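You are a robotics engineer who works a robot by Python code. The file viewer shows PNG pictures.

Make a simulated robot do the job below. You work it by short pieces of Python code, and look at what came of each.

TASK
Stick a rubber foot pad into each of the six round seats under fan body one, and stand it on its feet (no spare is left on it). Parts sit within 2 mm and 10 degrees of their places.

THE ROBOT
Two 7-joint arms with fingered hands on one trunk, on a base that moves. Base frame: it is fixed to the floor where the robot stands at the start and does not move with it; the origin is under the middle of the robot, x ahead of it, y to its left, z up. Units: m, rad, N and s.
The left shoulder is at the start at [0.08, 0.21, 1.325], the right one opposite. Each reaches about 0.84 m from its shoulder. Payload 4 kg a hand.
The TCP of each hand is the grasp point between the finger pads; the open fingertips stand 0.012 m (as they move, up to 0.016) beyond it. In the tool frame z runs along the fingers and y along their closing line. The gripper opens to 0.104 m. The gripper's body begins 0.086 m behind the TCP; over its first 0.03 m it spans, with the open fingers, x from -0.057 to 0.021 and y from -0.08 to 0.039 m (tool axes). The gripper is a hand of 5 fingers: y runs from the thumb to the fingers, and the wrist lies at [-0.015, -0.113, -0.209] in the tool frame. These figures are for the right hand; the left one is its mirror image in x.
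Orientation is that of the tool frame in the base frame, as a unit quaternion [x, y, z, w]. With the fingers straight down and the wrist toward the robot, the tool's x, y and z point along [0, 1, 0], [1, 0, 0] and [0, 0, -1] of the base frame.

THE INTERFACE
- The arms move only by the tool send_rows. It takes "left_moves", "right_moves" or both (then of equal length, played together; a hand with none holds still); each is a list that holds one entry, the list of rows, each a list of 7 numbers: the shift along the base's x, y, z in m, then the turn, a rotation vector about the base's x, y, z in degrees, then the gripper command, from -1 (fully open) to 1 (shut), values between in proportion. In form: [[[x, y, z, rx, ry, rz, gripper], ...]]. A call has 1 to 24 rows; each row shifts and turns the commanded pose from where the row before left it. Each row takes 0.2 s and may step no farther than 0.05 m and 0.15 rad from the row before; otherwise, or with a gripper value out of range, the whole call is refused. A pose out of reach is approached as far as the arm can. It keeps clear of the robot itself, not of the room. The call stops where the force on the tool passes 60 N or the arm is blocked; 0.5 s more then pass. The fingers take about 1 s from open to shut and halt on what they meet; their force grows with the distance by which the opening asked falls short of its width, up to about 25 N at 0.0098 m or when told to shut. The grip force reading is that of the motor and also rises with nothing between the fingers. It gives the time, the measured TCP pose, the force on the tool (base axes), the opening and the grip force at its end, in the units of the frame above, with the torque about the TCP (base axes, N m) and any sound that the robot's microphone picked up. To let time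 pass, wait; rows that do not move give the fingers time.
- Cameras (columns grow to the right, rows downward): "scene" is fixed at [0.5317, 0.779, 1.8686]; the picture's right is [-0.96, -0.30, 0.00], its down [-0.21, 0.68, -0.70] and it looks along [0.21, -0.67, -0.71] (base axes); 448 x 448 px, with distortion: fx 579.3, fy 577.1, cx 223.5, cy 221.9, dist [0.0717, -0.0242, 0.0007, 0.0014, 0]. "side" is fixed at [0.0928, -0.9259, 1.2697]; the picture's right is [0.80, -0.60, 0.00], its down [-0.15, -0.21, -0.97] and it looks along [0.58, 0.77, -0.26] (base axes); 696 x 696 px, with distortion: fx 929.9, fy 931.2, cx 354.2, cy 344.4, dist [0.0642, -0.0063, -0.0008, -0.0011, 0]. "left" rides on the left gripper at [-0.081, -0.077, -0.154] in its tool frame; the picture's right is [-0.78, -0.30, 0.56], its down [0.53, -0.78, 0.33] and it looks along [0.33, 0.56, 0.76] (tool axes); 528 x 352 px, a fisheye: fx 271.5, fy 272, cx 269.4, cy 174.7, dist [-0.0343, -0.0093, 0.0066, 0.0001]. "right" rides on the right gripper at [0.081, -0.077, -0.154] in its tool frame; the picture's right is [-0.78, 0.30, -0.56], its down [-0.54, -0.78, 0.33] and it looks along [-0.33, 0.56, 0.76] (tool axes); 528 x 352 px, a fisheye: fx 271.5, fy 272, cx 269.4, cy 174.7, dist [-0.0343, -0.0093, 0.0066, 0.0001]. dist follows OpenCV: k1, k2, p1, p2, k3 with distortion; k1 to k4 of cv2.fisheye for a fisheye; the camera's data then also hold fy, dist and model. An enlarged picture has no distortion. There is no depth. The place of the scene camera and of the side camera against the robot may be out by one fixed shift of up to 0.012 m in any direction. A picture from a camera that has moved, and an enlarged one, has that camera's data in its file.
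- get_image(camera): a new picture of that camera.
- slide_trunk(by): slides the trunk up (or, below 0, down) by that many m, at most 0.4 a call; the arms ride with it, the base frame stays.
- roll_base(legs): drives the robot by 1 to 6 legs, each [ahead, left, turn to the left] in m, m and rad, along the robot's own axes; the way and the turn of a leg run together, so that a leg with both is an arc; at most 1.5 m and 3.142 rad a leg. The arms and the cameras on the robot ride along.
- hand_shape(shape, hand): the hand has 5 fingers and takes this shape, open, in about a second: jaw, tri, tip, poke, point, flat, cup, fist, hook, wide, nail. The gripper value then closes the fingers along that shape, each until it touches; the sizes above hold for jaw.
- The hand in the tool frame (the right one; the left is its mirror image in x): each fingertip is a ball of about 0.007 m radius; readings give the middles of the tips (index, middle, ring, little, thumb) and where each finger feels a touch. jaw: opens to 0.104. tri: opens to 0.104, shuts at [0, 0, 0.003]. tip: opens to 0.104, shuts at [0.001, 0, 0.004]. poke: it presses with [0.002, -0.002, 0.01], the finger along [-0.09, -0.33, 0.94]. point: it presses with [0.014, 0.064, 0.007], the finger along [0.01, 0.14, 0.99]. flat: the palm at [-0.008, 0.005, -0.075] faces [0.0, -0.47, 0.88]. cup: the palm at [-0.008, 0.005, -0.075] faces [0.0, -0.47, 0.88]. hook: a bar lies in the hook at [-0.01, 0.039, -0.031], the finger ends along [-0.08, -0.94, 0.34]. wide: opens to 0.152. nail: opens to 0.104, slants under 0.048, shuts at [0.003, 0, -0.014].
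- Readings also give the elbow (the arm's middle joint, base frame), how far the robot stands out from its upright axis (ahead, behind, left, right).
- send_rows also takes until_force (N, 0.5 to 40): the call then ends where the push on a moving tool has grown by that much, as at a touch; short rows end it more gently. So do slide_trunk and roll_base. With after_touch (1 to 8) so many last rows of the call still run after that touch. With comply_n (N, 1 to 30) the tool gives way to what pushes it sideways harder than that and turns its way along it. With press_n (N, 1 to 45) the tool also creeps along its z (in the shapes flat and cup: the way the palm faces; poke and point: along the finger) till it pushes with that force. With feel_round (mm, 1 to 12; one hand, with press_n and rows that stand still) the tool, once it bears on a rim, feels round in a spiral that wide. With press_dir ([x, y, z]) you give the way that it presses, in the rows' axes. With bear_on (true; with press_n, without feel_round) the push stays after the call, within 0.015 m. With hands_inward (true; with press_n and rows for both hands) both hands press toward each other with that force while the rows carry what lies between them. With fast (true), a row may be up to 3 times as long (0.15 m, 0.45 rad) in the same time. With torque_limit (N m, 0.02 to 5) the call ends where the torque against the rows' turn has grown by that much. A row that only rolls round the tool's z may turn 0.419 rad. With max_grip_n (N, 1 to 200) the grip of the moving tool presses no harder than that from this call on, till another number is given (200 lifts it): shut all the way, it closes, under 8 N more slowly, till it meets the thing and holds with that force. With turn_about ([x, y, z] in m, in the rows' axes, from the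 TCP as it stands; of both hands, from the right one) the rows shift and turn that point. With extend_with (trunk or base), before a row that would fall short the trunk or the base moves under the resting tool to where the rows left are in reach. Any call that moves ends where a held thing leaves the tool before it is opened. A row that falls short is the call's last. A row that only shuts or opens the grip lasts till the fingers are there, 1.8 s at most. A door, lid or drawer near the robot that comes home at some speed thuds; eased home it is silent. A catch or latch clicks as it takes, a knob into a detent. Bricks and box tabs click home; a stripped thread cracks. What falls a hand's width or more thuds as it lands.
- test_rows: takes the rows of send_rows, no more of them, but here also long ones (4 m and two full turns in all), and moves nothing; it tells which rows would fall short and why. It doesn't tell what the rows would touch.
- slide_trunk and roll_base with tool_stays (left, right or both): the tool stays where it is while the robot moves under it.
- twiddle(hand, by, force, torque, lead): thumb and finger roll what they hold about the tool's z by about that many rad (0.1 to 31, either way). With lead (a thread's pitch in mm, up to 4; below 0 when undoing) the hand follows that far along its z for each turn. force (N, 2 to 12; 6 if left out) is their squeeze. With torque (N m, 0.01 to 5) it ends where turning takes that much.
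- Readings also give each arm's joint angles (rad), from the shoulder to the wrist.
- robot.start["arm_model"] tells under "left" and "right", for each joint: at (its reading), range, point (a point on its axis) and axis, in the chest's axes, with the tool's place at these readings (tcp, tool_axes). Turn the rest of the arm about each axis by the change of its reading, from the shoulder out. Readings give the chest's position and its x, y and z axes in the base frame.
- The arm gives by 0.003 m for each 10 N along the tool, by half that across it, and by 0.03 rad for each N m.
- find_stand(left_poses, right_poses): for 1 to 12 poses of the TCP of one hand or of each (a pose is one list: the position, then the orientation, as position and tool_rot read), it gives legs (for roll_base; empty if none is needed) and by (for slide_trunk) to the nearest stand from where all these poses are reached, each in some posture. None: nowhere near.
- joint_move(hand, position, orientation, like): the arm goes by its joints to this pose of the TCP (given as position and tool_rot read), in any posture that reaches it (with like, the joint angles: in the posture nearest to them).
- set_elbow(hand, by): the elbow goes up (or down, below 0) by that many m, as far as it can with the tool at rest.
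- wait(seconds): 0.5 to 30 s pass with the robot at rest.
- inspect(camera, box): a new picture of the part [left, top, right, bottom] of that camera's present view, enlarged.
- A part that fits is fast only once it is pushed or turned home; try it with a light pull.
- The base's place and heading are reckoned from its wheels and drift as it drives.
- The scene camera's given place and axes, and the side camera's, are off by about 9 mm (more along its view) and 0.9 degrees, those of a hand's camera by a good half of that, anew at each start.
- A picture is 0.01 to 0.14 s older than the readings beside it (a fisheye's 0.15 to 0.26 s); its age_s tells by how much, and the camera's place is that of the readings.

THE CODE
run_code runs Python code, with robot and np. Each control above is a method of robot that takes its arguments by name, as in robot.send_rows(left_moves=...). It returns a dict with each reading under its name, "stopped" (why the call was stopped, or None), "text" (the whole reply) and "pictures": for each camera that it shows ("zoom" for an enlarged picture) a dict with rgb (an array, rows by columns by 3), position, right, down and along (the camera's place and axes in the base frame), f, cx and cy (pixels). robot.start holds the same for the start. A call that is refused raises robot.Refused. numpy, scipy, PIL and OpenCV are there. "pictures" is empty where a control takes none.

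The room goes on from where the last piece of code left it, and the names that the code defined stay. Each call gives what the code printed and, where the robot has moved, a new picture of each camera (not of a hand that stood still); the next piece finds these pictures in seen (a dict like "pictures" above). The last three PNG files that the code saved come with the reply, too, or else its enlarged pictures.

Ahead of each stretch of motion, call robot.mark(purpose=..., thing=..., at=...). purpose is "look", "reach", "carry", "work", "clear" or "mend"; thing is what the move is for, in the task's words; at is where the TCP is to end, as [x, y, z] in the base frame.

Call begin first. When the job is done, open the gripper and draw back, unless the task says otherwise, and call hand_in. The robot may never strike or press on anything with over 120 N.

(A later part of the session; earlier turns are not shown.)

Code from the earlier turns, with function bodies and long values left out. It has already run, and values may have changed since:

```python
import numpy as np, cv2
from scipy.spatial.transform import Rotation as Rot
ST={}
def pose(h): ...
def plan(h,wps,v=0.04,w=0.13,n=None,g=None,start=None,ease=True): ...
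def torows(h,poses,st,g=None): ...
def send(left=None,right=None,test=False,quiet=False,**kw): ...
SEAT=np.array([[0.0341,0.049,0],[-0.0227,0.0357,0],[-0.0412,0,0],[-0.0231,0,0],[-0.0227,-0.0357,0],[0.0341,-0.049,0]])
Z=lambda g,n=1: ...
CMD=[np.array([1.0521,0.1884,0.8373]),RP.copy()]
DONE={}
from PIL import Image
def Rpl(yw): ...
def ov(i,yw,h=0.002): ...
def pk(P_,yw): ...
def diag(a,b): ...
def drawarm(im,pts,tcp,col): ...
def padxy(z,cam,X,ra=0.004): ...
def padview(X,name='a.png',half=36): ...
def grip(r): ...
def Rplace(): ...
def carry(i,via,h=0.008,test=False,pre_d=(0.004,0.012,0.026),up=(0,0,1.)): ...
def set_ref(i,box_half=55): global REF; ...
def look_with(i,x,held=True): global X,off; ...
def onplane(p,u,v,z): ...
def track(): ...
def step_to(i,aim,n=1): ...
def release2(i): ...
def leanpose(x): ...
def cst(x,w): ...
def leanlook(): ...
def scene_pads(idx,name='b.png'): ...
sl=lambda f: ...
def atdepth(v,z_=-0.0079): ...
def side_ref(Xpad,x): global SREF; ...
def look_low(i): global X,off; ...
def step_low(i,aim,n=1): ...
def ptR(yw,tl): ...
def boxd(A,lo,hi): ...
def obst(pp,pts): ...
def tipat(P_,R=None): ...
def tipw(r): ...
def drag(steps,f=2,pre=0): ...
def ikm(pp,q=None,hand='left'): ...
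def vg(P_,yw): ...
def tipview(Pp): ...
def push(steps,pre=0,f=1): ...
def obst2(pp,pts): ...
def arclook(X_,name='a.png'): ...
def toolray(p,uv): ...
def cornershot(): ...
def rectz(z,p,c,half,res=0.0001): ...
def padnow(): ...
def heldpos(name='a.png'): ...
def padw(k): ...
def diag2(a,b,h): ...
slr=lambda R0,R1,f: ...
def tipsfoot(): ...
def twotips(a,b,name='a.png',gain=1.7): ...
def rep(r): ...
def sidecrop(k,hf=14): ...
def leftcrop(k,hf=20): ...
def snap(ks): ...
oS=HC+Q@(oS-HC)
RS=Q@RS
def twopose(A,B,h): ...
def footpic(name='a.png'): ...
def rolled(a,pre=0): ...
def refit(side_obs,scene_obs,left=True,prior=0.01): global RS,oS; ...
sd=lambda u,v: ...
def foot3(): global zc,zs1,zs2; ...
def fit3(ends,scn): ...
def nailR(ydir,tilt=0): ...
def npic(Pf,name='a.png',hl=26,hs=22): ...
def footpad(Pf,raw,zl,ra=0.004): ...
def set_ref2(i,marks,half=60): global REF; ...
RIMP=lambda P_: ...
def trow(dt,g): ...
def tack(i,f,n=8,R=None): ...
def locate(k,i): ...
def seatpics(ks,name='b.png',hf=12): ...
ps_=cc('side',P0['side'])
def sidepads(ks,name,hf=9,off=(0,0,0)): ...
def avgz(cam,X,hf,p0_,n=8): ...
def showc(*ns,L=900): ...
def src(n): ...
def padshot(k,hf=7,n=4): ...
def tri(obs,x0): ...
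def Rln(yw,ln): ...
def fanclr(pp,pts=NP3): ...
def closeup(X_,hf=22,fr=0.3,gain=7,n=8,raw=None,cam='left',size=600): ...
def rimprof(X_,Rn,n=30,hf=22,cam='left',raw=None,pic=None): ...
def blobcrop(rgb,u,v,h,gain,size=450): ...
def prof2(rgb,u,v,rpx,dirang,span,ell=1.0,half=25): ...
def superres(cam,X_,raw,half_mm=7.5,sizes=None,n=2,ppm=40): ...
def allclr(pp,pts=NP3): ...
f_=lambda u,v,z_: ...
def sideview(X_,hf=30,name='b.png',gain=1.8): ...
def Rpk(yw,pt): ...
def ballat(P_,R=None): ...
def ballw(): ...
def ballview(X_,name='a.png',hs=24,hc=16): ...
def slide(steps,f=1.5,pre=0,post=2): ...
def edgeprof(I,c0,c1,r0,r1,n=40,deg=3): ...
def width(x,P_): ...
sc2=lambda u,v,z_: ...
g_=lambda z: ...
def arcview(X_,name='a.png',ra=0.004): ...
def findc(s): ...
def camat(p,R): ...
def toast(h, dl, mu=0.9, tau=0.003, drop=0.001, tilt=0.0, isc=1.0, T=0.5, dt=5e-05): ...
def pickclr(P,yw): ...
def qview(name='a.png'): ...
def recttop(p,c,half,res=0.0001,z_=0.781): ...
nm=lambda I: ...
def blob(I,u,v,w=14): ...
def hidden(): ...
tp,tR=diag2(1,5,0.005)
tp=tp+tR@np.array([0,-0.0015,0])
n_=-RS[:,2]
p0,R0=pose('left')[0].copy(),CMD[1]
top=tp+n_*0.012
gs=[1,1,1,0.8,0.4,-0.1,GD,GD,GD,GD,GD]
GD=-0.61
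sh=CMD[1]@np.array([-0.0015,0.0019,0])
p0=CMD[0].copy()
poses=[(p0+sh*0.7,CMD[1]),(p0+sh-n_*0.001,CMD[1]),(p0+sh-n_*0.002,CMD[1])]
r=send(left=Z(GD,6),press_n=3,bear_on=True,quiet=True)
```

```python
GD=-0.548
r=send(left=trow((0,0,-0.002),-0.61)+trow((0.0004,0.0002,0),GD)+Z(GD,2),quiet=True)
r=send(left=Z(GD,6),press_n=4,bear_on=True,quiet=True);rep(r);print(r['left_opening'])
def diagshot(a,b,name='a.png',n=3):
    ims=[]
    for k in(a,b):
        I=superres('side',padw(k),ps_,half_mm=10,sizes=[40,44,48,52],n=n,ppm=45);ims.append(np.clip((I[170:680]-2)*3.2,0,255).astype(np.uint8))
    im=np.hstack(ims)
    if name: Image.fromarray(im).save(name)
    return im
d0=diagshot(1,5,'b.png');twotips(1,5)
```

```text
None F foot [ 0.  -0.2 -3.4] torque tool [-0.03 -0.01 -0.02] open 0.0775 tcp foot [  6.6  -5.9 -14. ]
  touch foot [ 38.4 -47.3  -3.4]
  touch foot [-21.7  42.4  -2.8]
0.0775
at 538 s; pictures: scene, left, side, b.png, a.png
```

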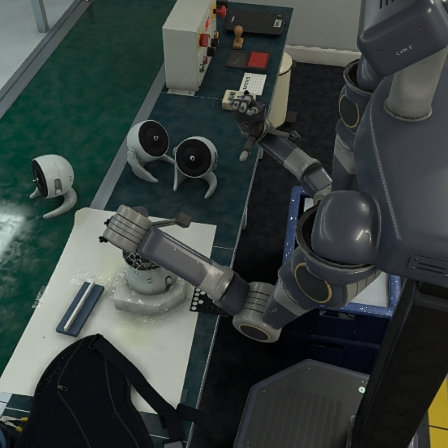

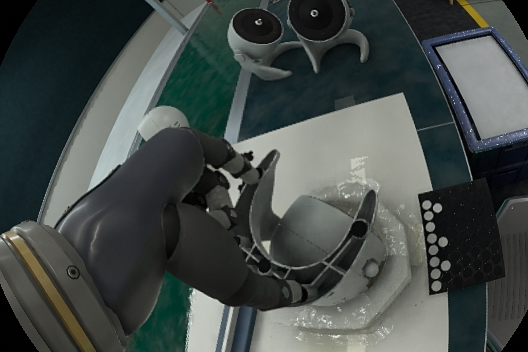

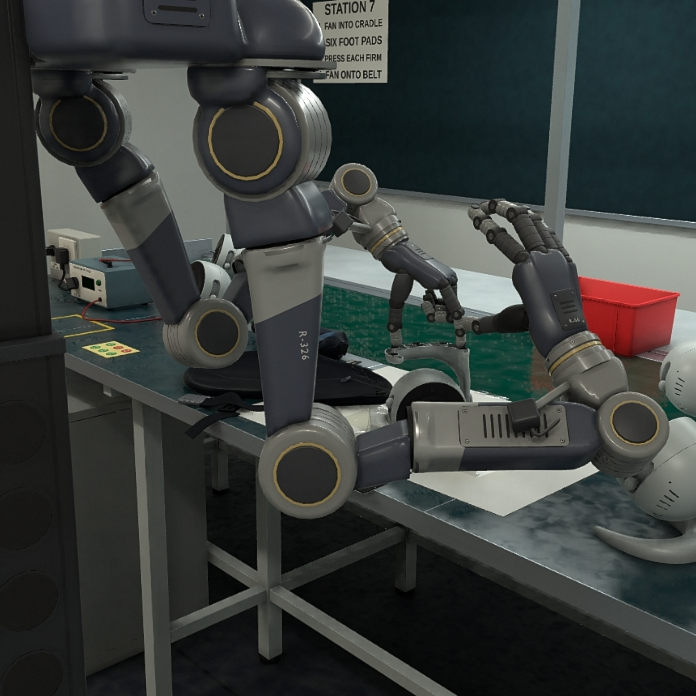

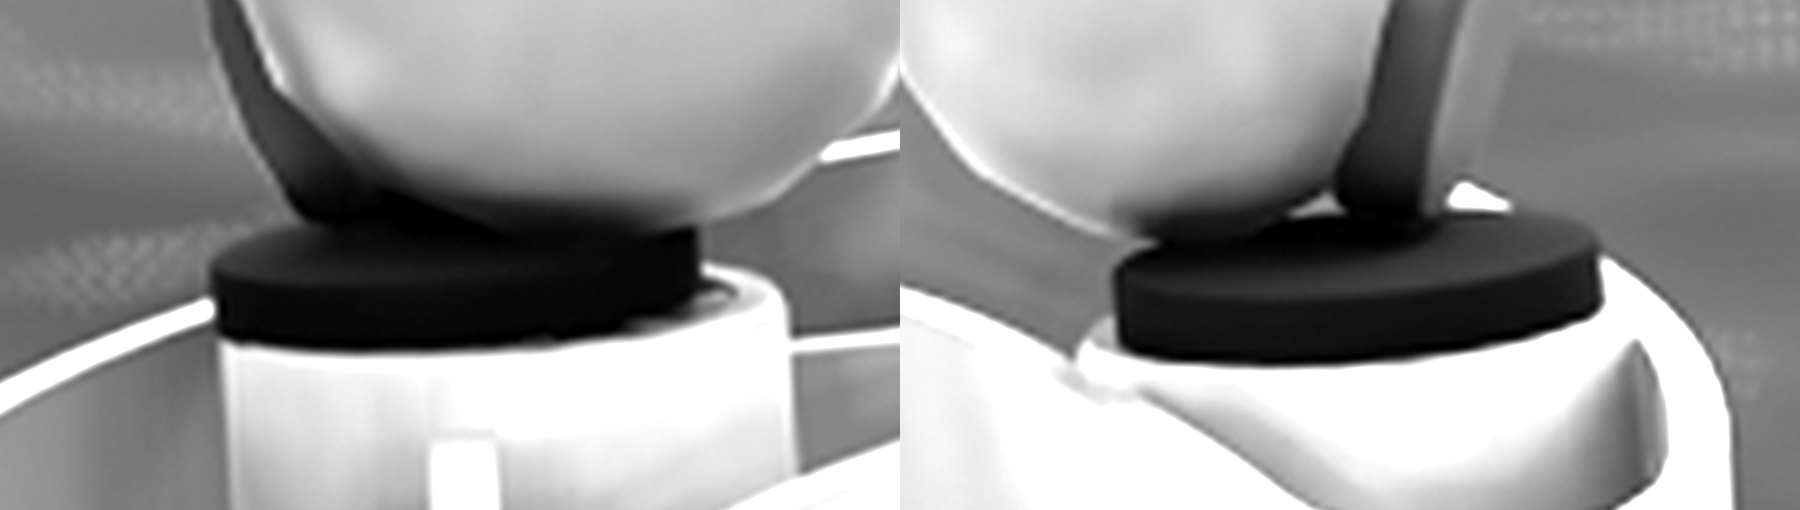

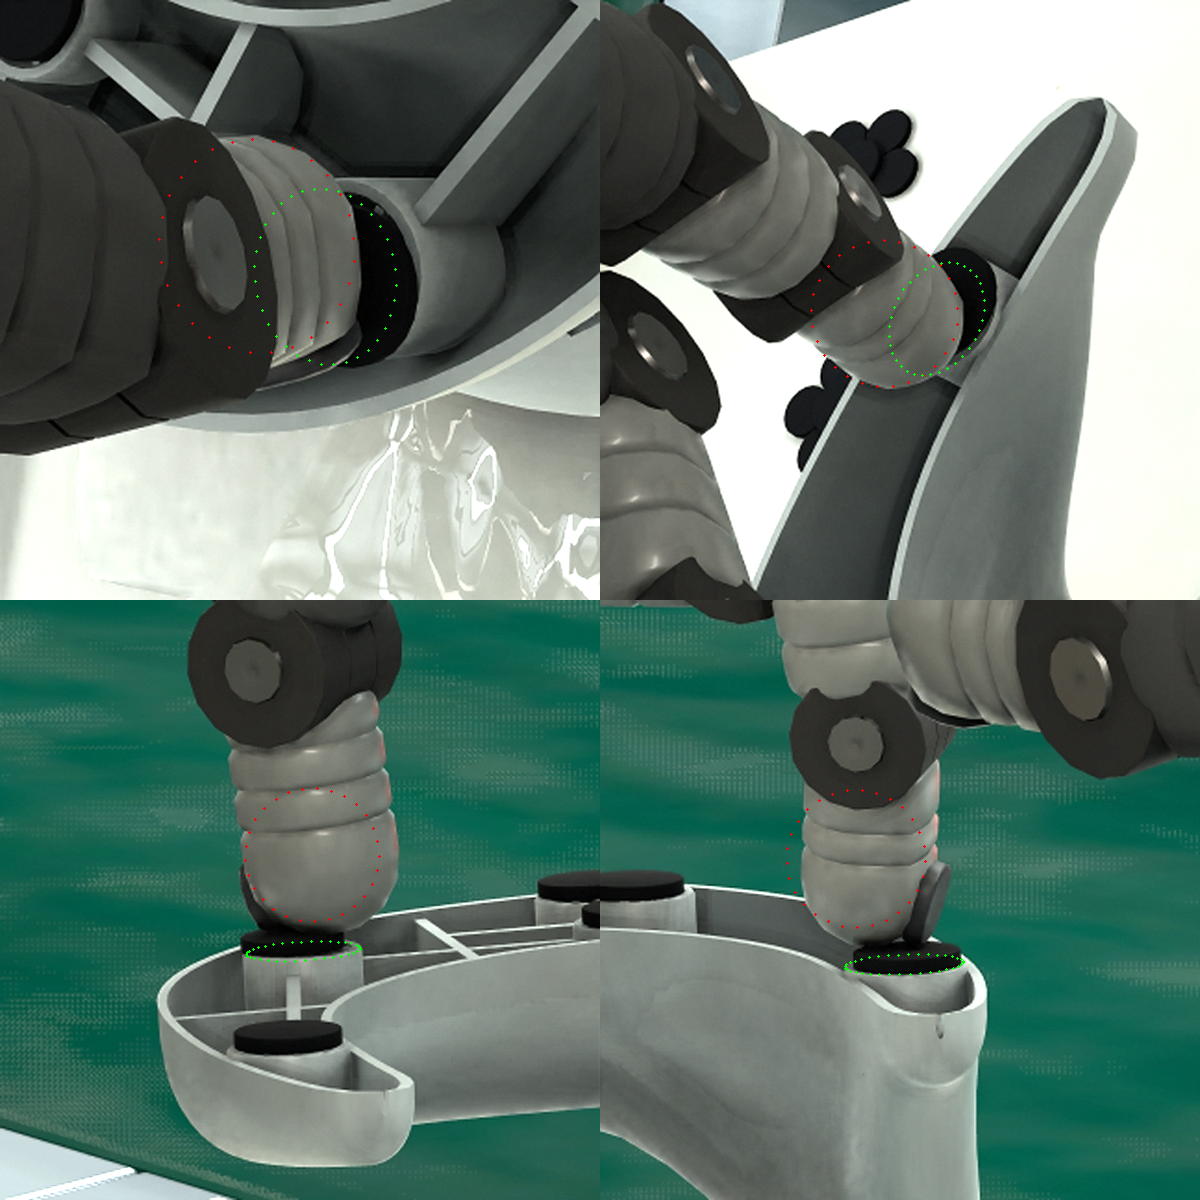

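```python
r=send(left=trow((0,0,-0.002),GD)+trow((-0.0018,0.0016,0),GD)+Z(GD,1),quiet=True)
r=send(left=Z(GD,5),press_n=4,bear_on=True,quiet=True);rep(r)
d0=diagshot(1,5,None)
Image.fromarray(d0).save('b.png');twotips(1,5)
```

```text
None F foot [ 0.2 -0.  -3.5] torque tool [ 0.02  0.02 -0.01] open 0.0823 tcp foot [  8.6  -5.4 -13.6]
  touch foot [ 40.3 -47.7  -2. ]
  touch foot [-18.1  40.2  -1.5]
at 541 s; pictures: scene, left, side, b.png, a.png
```

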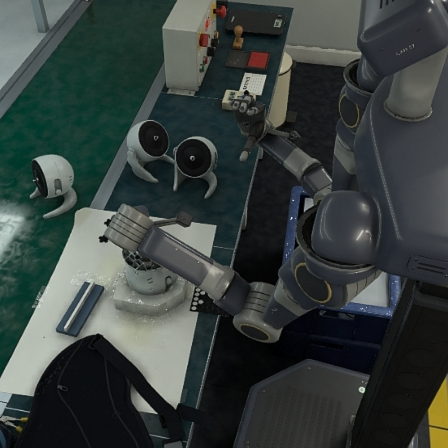

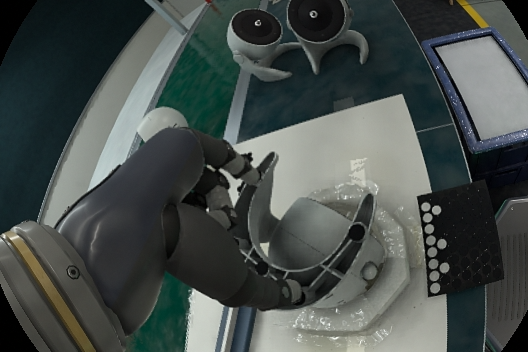

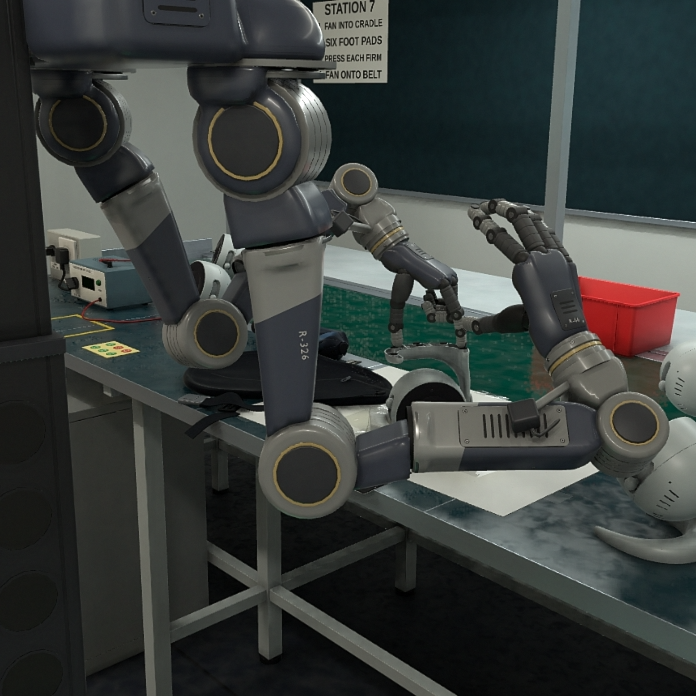

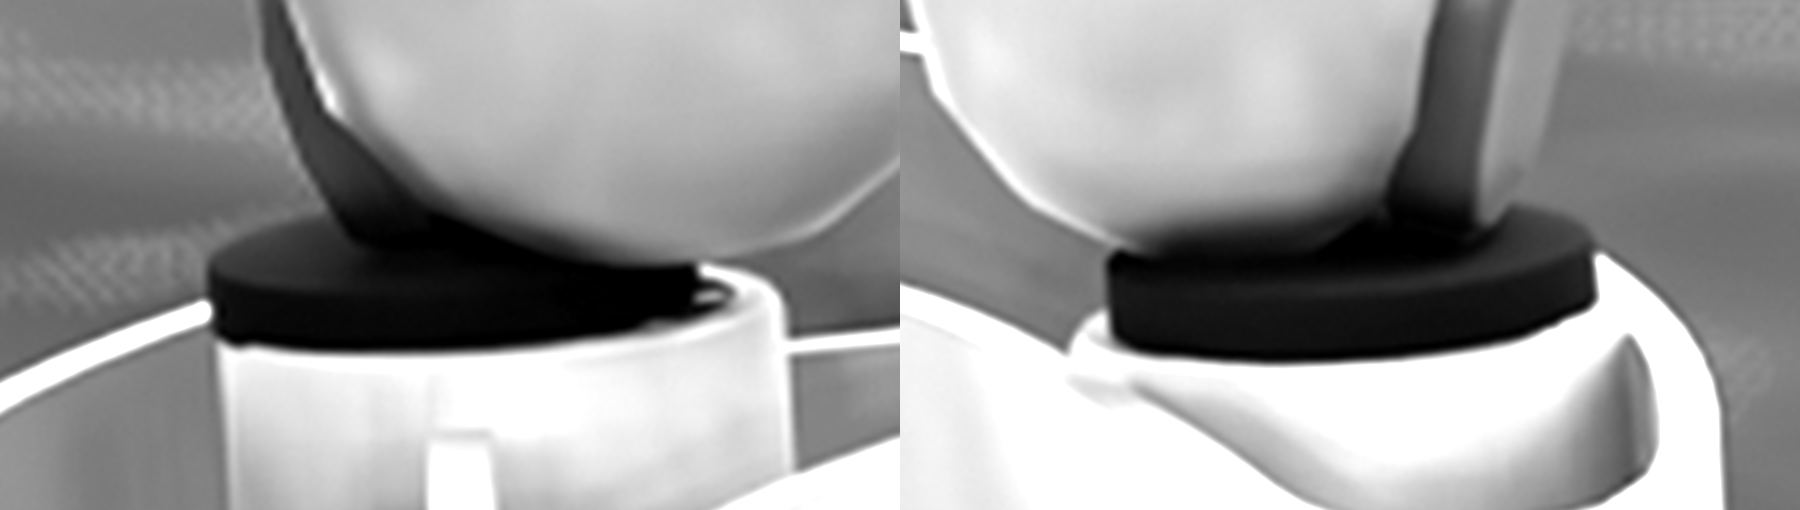

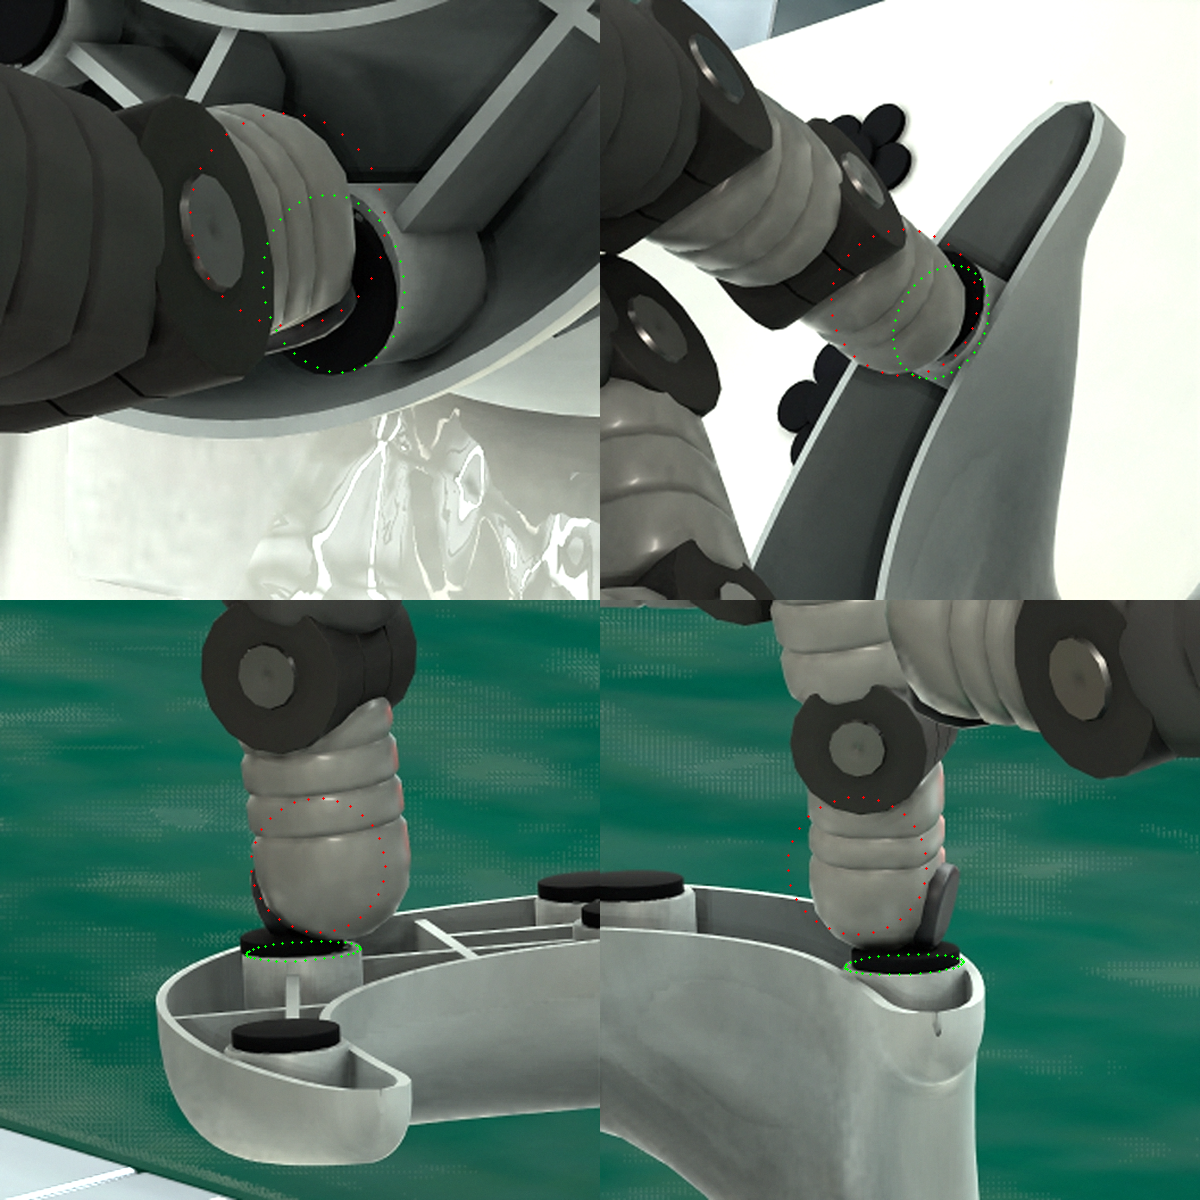

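```python
r=send(left=Z(GD,6),press_n=16,bear_on=True,quiet=True);rep(r);print(r['left_wrist_force'],[l for l in r['text'].split('\n') if 'heard' in l])
d1=diagshot(1,5,None);Image.fromarray(np.vstack([d0,d1])).save('a.png')
```

```text
None F foot [  0.8  -0.2 -14.7] torque tool [ 0.19 -0.03 -0.04] open 0.0822 tcp foot [  9.4  -6.6 -13.4]
  touch foot [ 39.9 -47.2  -3. ]
  touch foot [-19.1  38.5  -2.4]
[-0.9, 1.7, 17.2] []
at 542 s; pictures: scene, side, a.png
```

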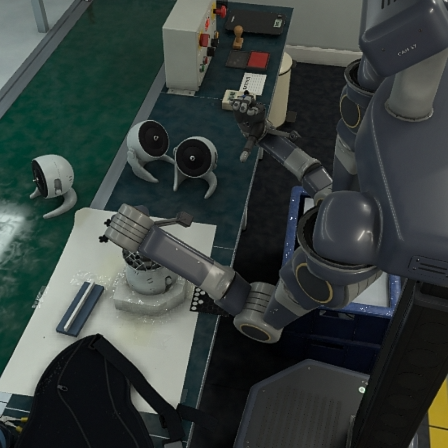

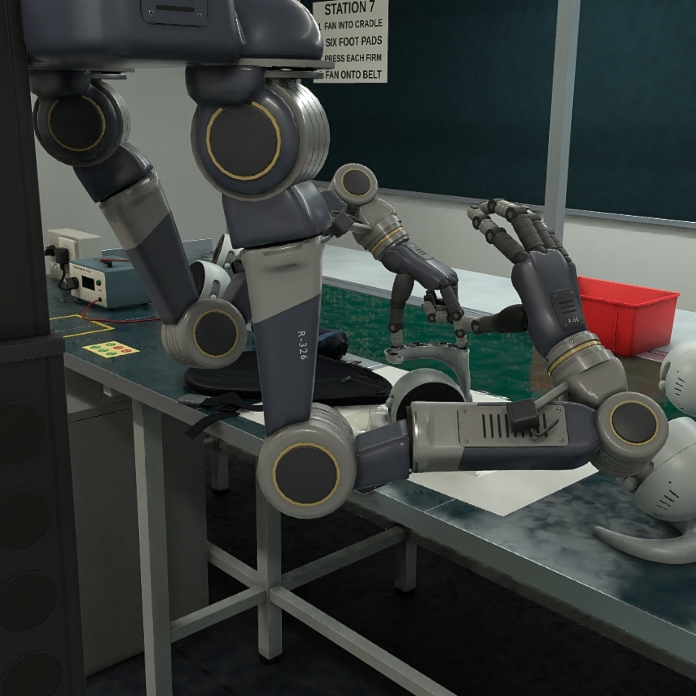

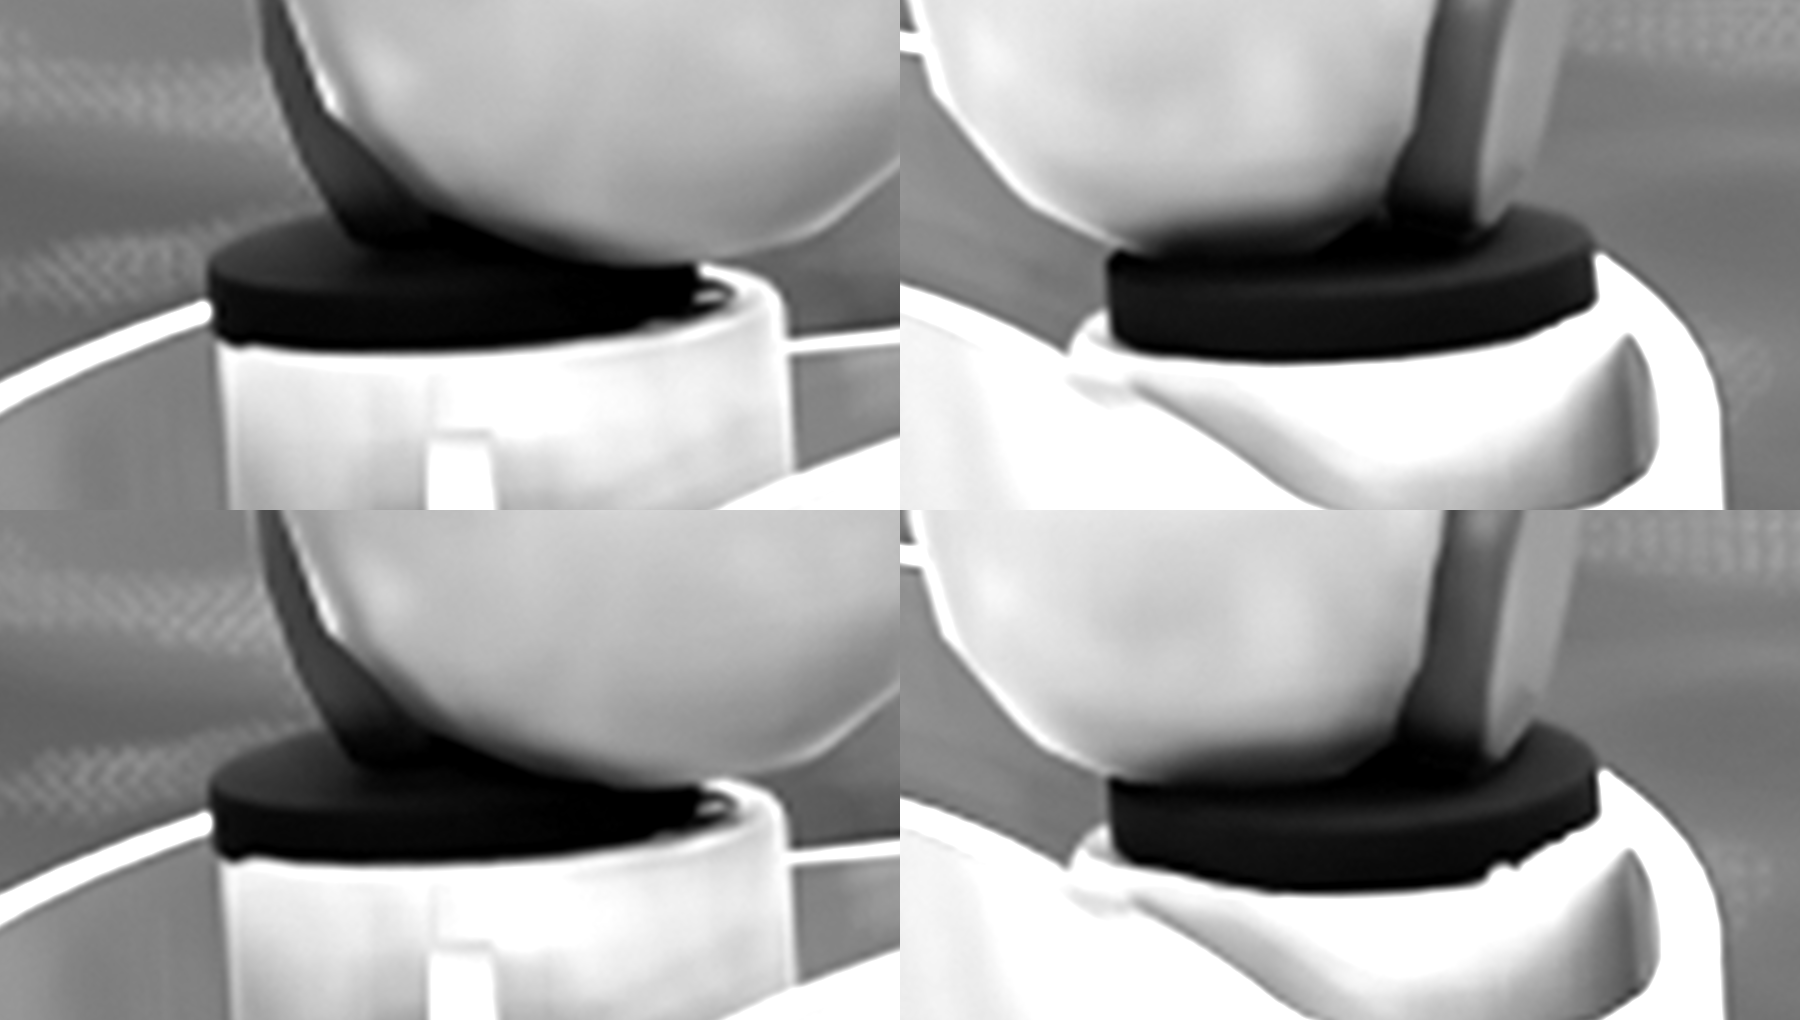

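```python
r=send(left=Z(GD,8),press_n=34,bear_on=True,quiet=True);rep(r);print(r['left_wrist_force'],[l for l in r['text'].split('\n') if 'heard' in l])
d2=diagshot(1,5,None);Image.fromarray(np.vstack([d1,d2])).save('a.png')
```

```text
None F foot [  1.3   1.3 -31.4] torque tool [ 0.69 -0.1   0.02] open 0.0837 tcp foot [  9.1  -6.2 -11.9]
  touch foot [ 39.9 -47.2  -1.4]
  touch foot [-22.1  39.5  -1.2]
[-2.7, 4.2, 34.2] []
at 544 s; pictures: scene, side, a.png
```

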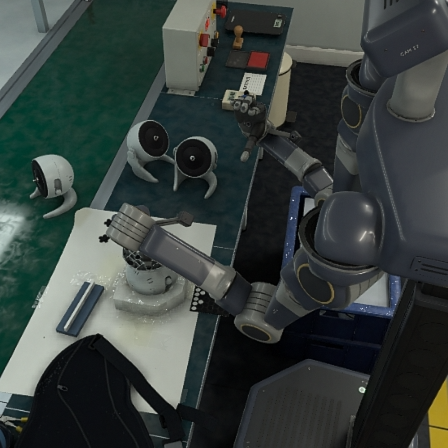

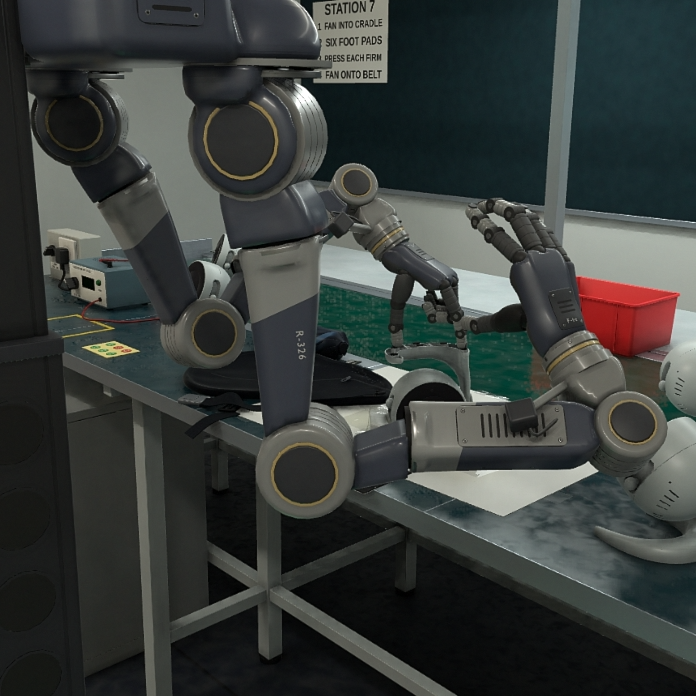

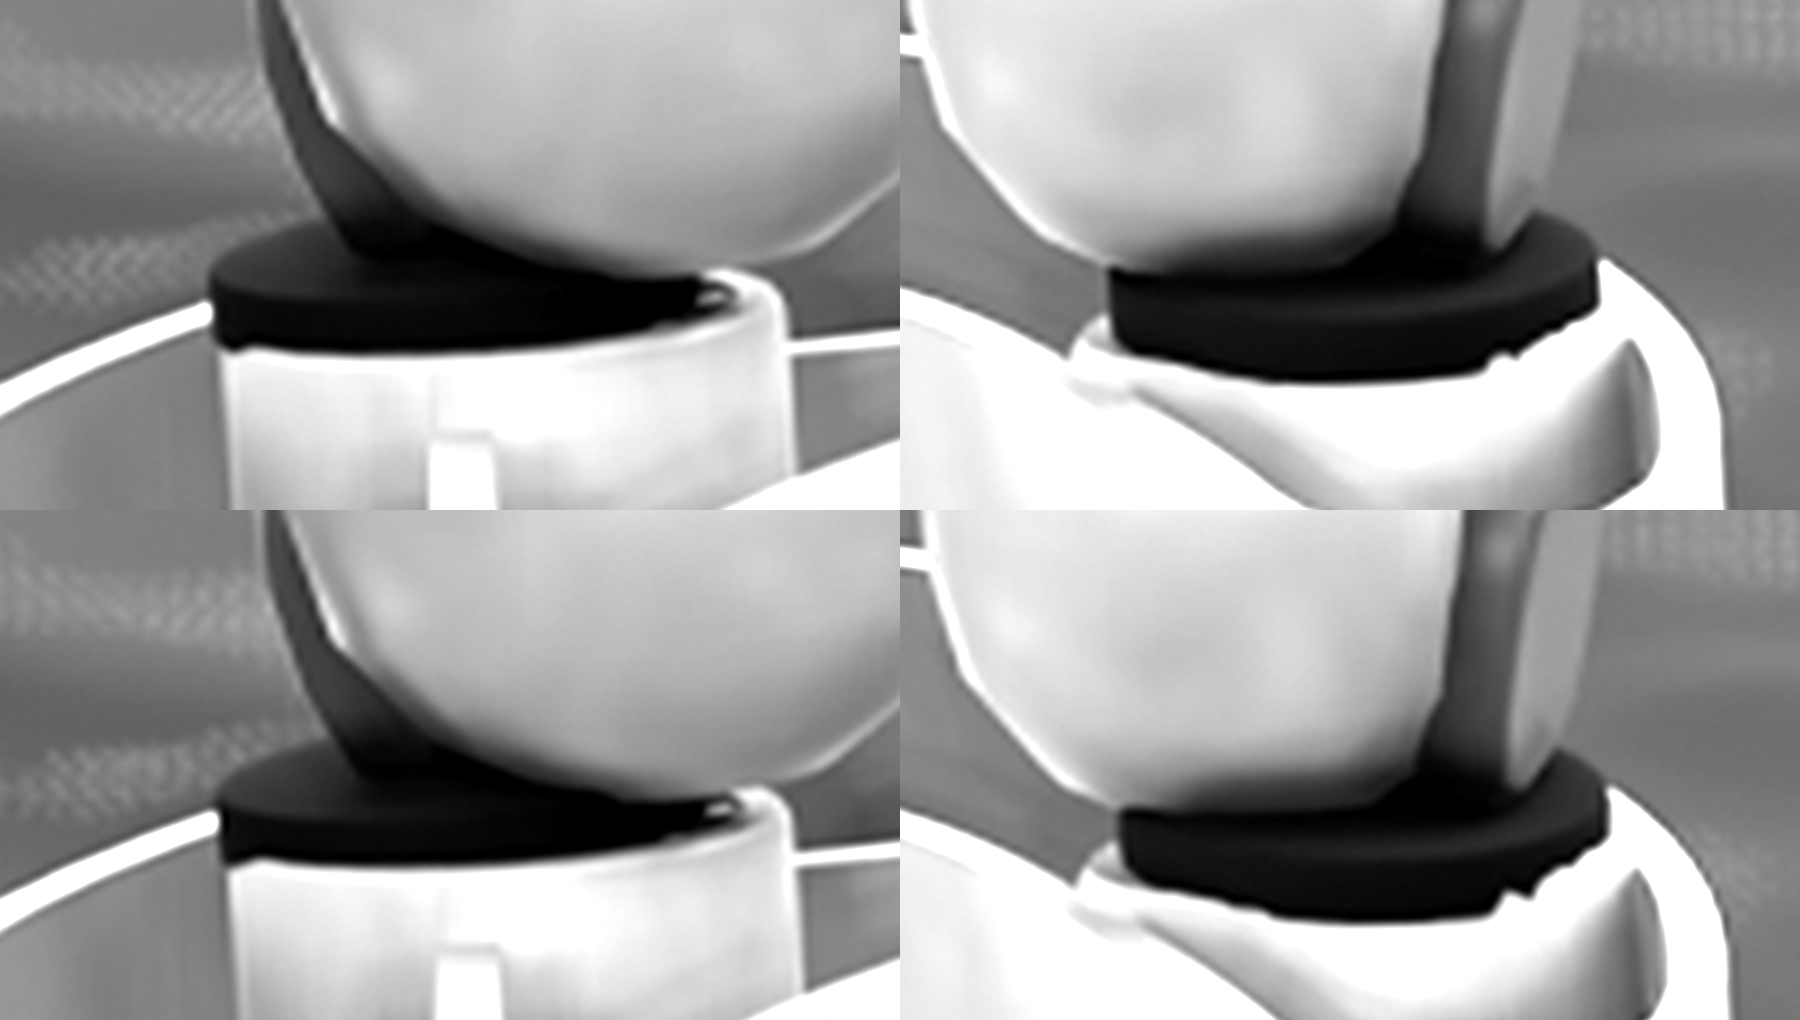

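```python
r=send(left=Z(GD,6),press_n=43,bear_on=True,quiet=True);rep(r);print(r['left_wrist_force'],[l for l in r['text'].split('\n') if 'heard' in l])
d3=diagshot(1,5,None)
if not r['stopped']:
    for f,n in((26,3),(13,3),(6,3),(2,4)):
        r=send(left=Z(GD,n),press_n=f,quiet=True);print(f,r['stopped'],r['left_wrist_force'])
d4=diagshot(1,5,None);Image.fromarray(np.vstack([d3,d4])).save('a.png')
```

```text
None F foot [  1.3   2.9 -41.4] torque tool [ 0.91 -0.02  0.01] open 0.0792 tcp foot [  9.1  -6.  -11.4]
  touch foot [ 40.4 -48.2  -0.7]
  touch foot [-21.2  38.6  -2.1]
[-2.3, 5.4, 41.4] []
26 None [-3.1, 3.7, 27.5]
13 None [-1.1, 2.2, 12.7]
6 None [-1.9, 3.1, 5.9]
2 None [-0.7, -0.9, 2.3]
at 550 s; pictures: scene, right, left, side, a.png
```

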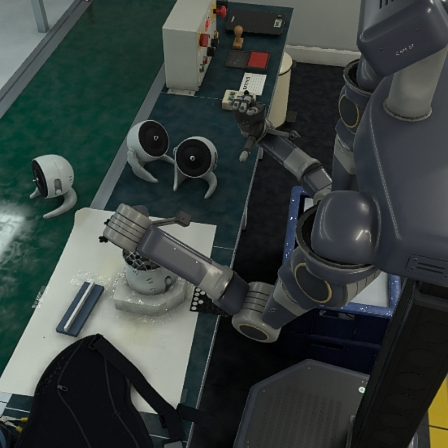

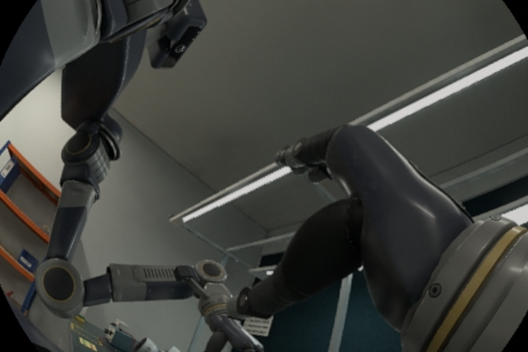

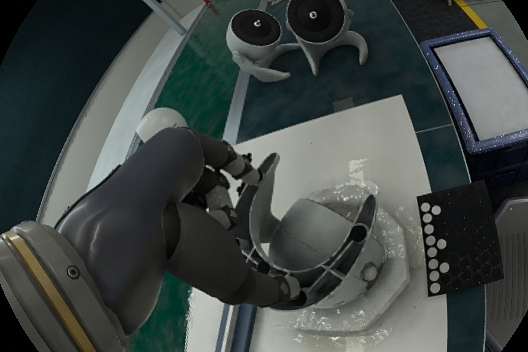

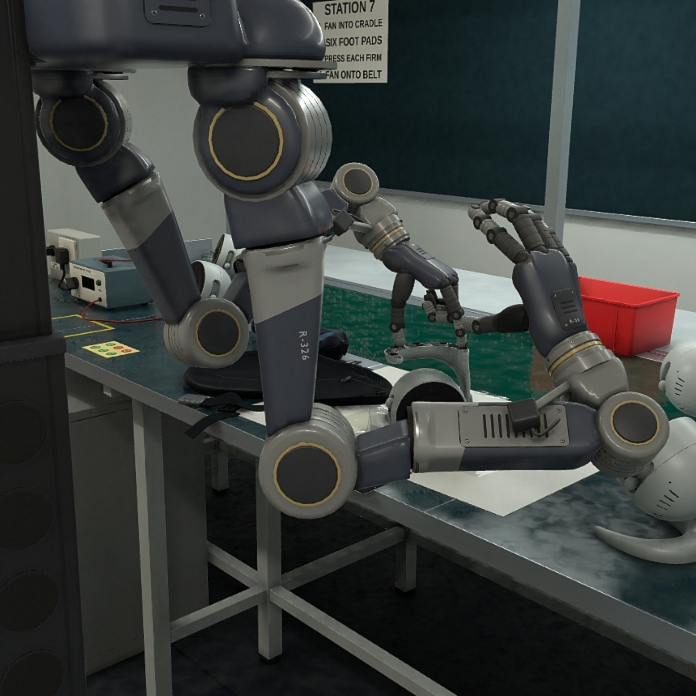

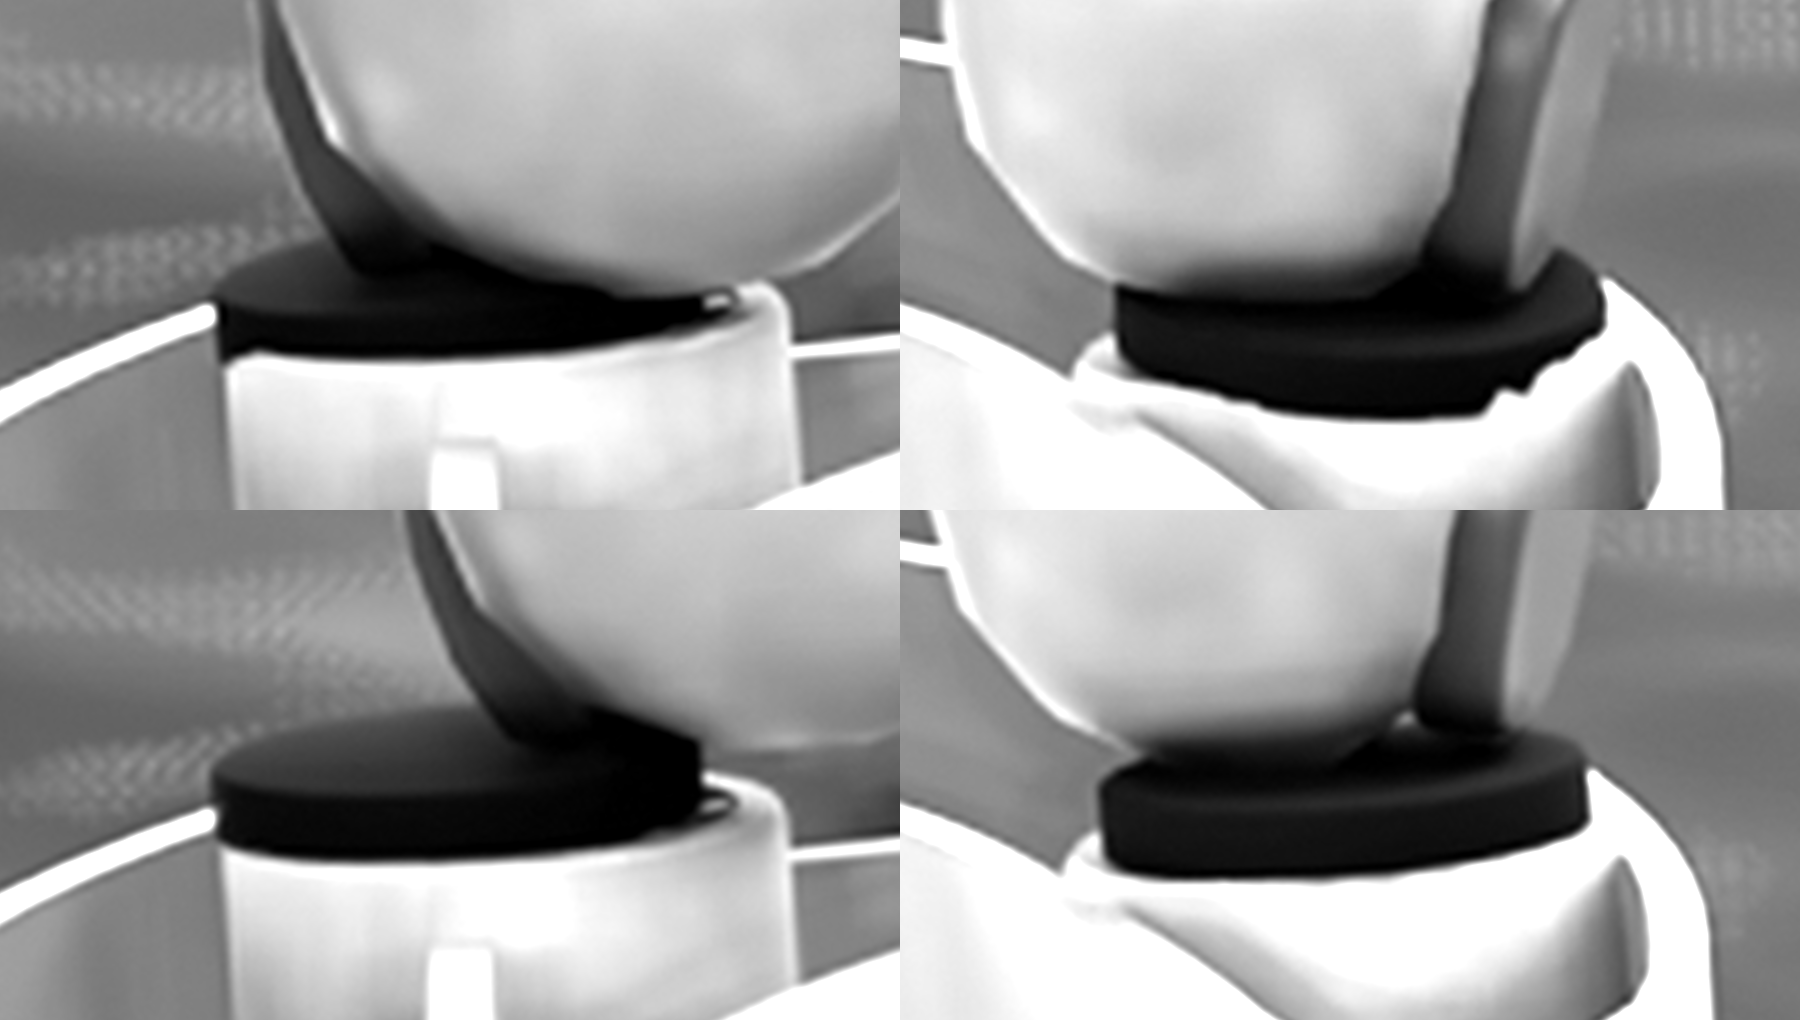

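```python
GD2=-0.498;tp,tR=diag2(0,4,0.004);tp=tp+tR@np.array([-0.002,0.001,0]);q0=np.array(ST['left_joint angles']);chest=np.array(ST['chest position']);print(np.linalg.norm(padw(0)-padw(4)),np.round(ikm((tp,tR))[:2],3))
n_=-RS[:,2];p0,R0=pose('left')[0].copy(),CMD[1];CMD[0]=p0.copy()
pre=[(p0+n_*0.0015,R0),(p0+n_*0.005,R0),(p0+n_*0.011,slr(R0,tR,0.02))]
ps2,_=plan('left',[((p0+tp)/2+n_*0.014,slr(R0,tR,0.5)),(tp+n_*0.007,slr(R0,tR,0.98)),(tp,tR)],start=pre[-1],v=0.012,w=0.135);poses=pre+ps2
print([round(float((q[0]-oS)@n_)*1e3) for q in poses])
robot.mark(purpose='reach',thing='rubber foot pads in seats 0 and 4',at=[float(a) for a in diag2(0,4,0)[0]])
r=send(left=torows('left',poses,tuple(CMD),[GD]*4+[-0.4]*3+[GD2]*(len(poses)-7))+Z(GD2,3),quiet=True);CMD[0],CMD[1]=tp,tR;GD=GD2
print(r['stopped'],r['left_opening'],np.round((tipsfoot()-SEAT[[0,4]]-[DONE[0],DONE[4]])*1e3,1));twotips(0,4);d0=diagshot(0,4,'b.png')
```

```text
0.1008722459351431 [0.    0.421]
[14, 18, 24, 25, 27, 28, 29, 29, 29, 28, 26, 22, 17]
None 0.0799 [[ -3.1  -2.1 -12.5]
 [  1.9   3.3 -11.5]]
at 554 s; pictures: scene, left, side, a.png, b.png
```

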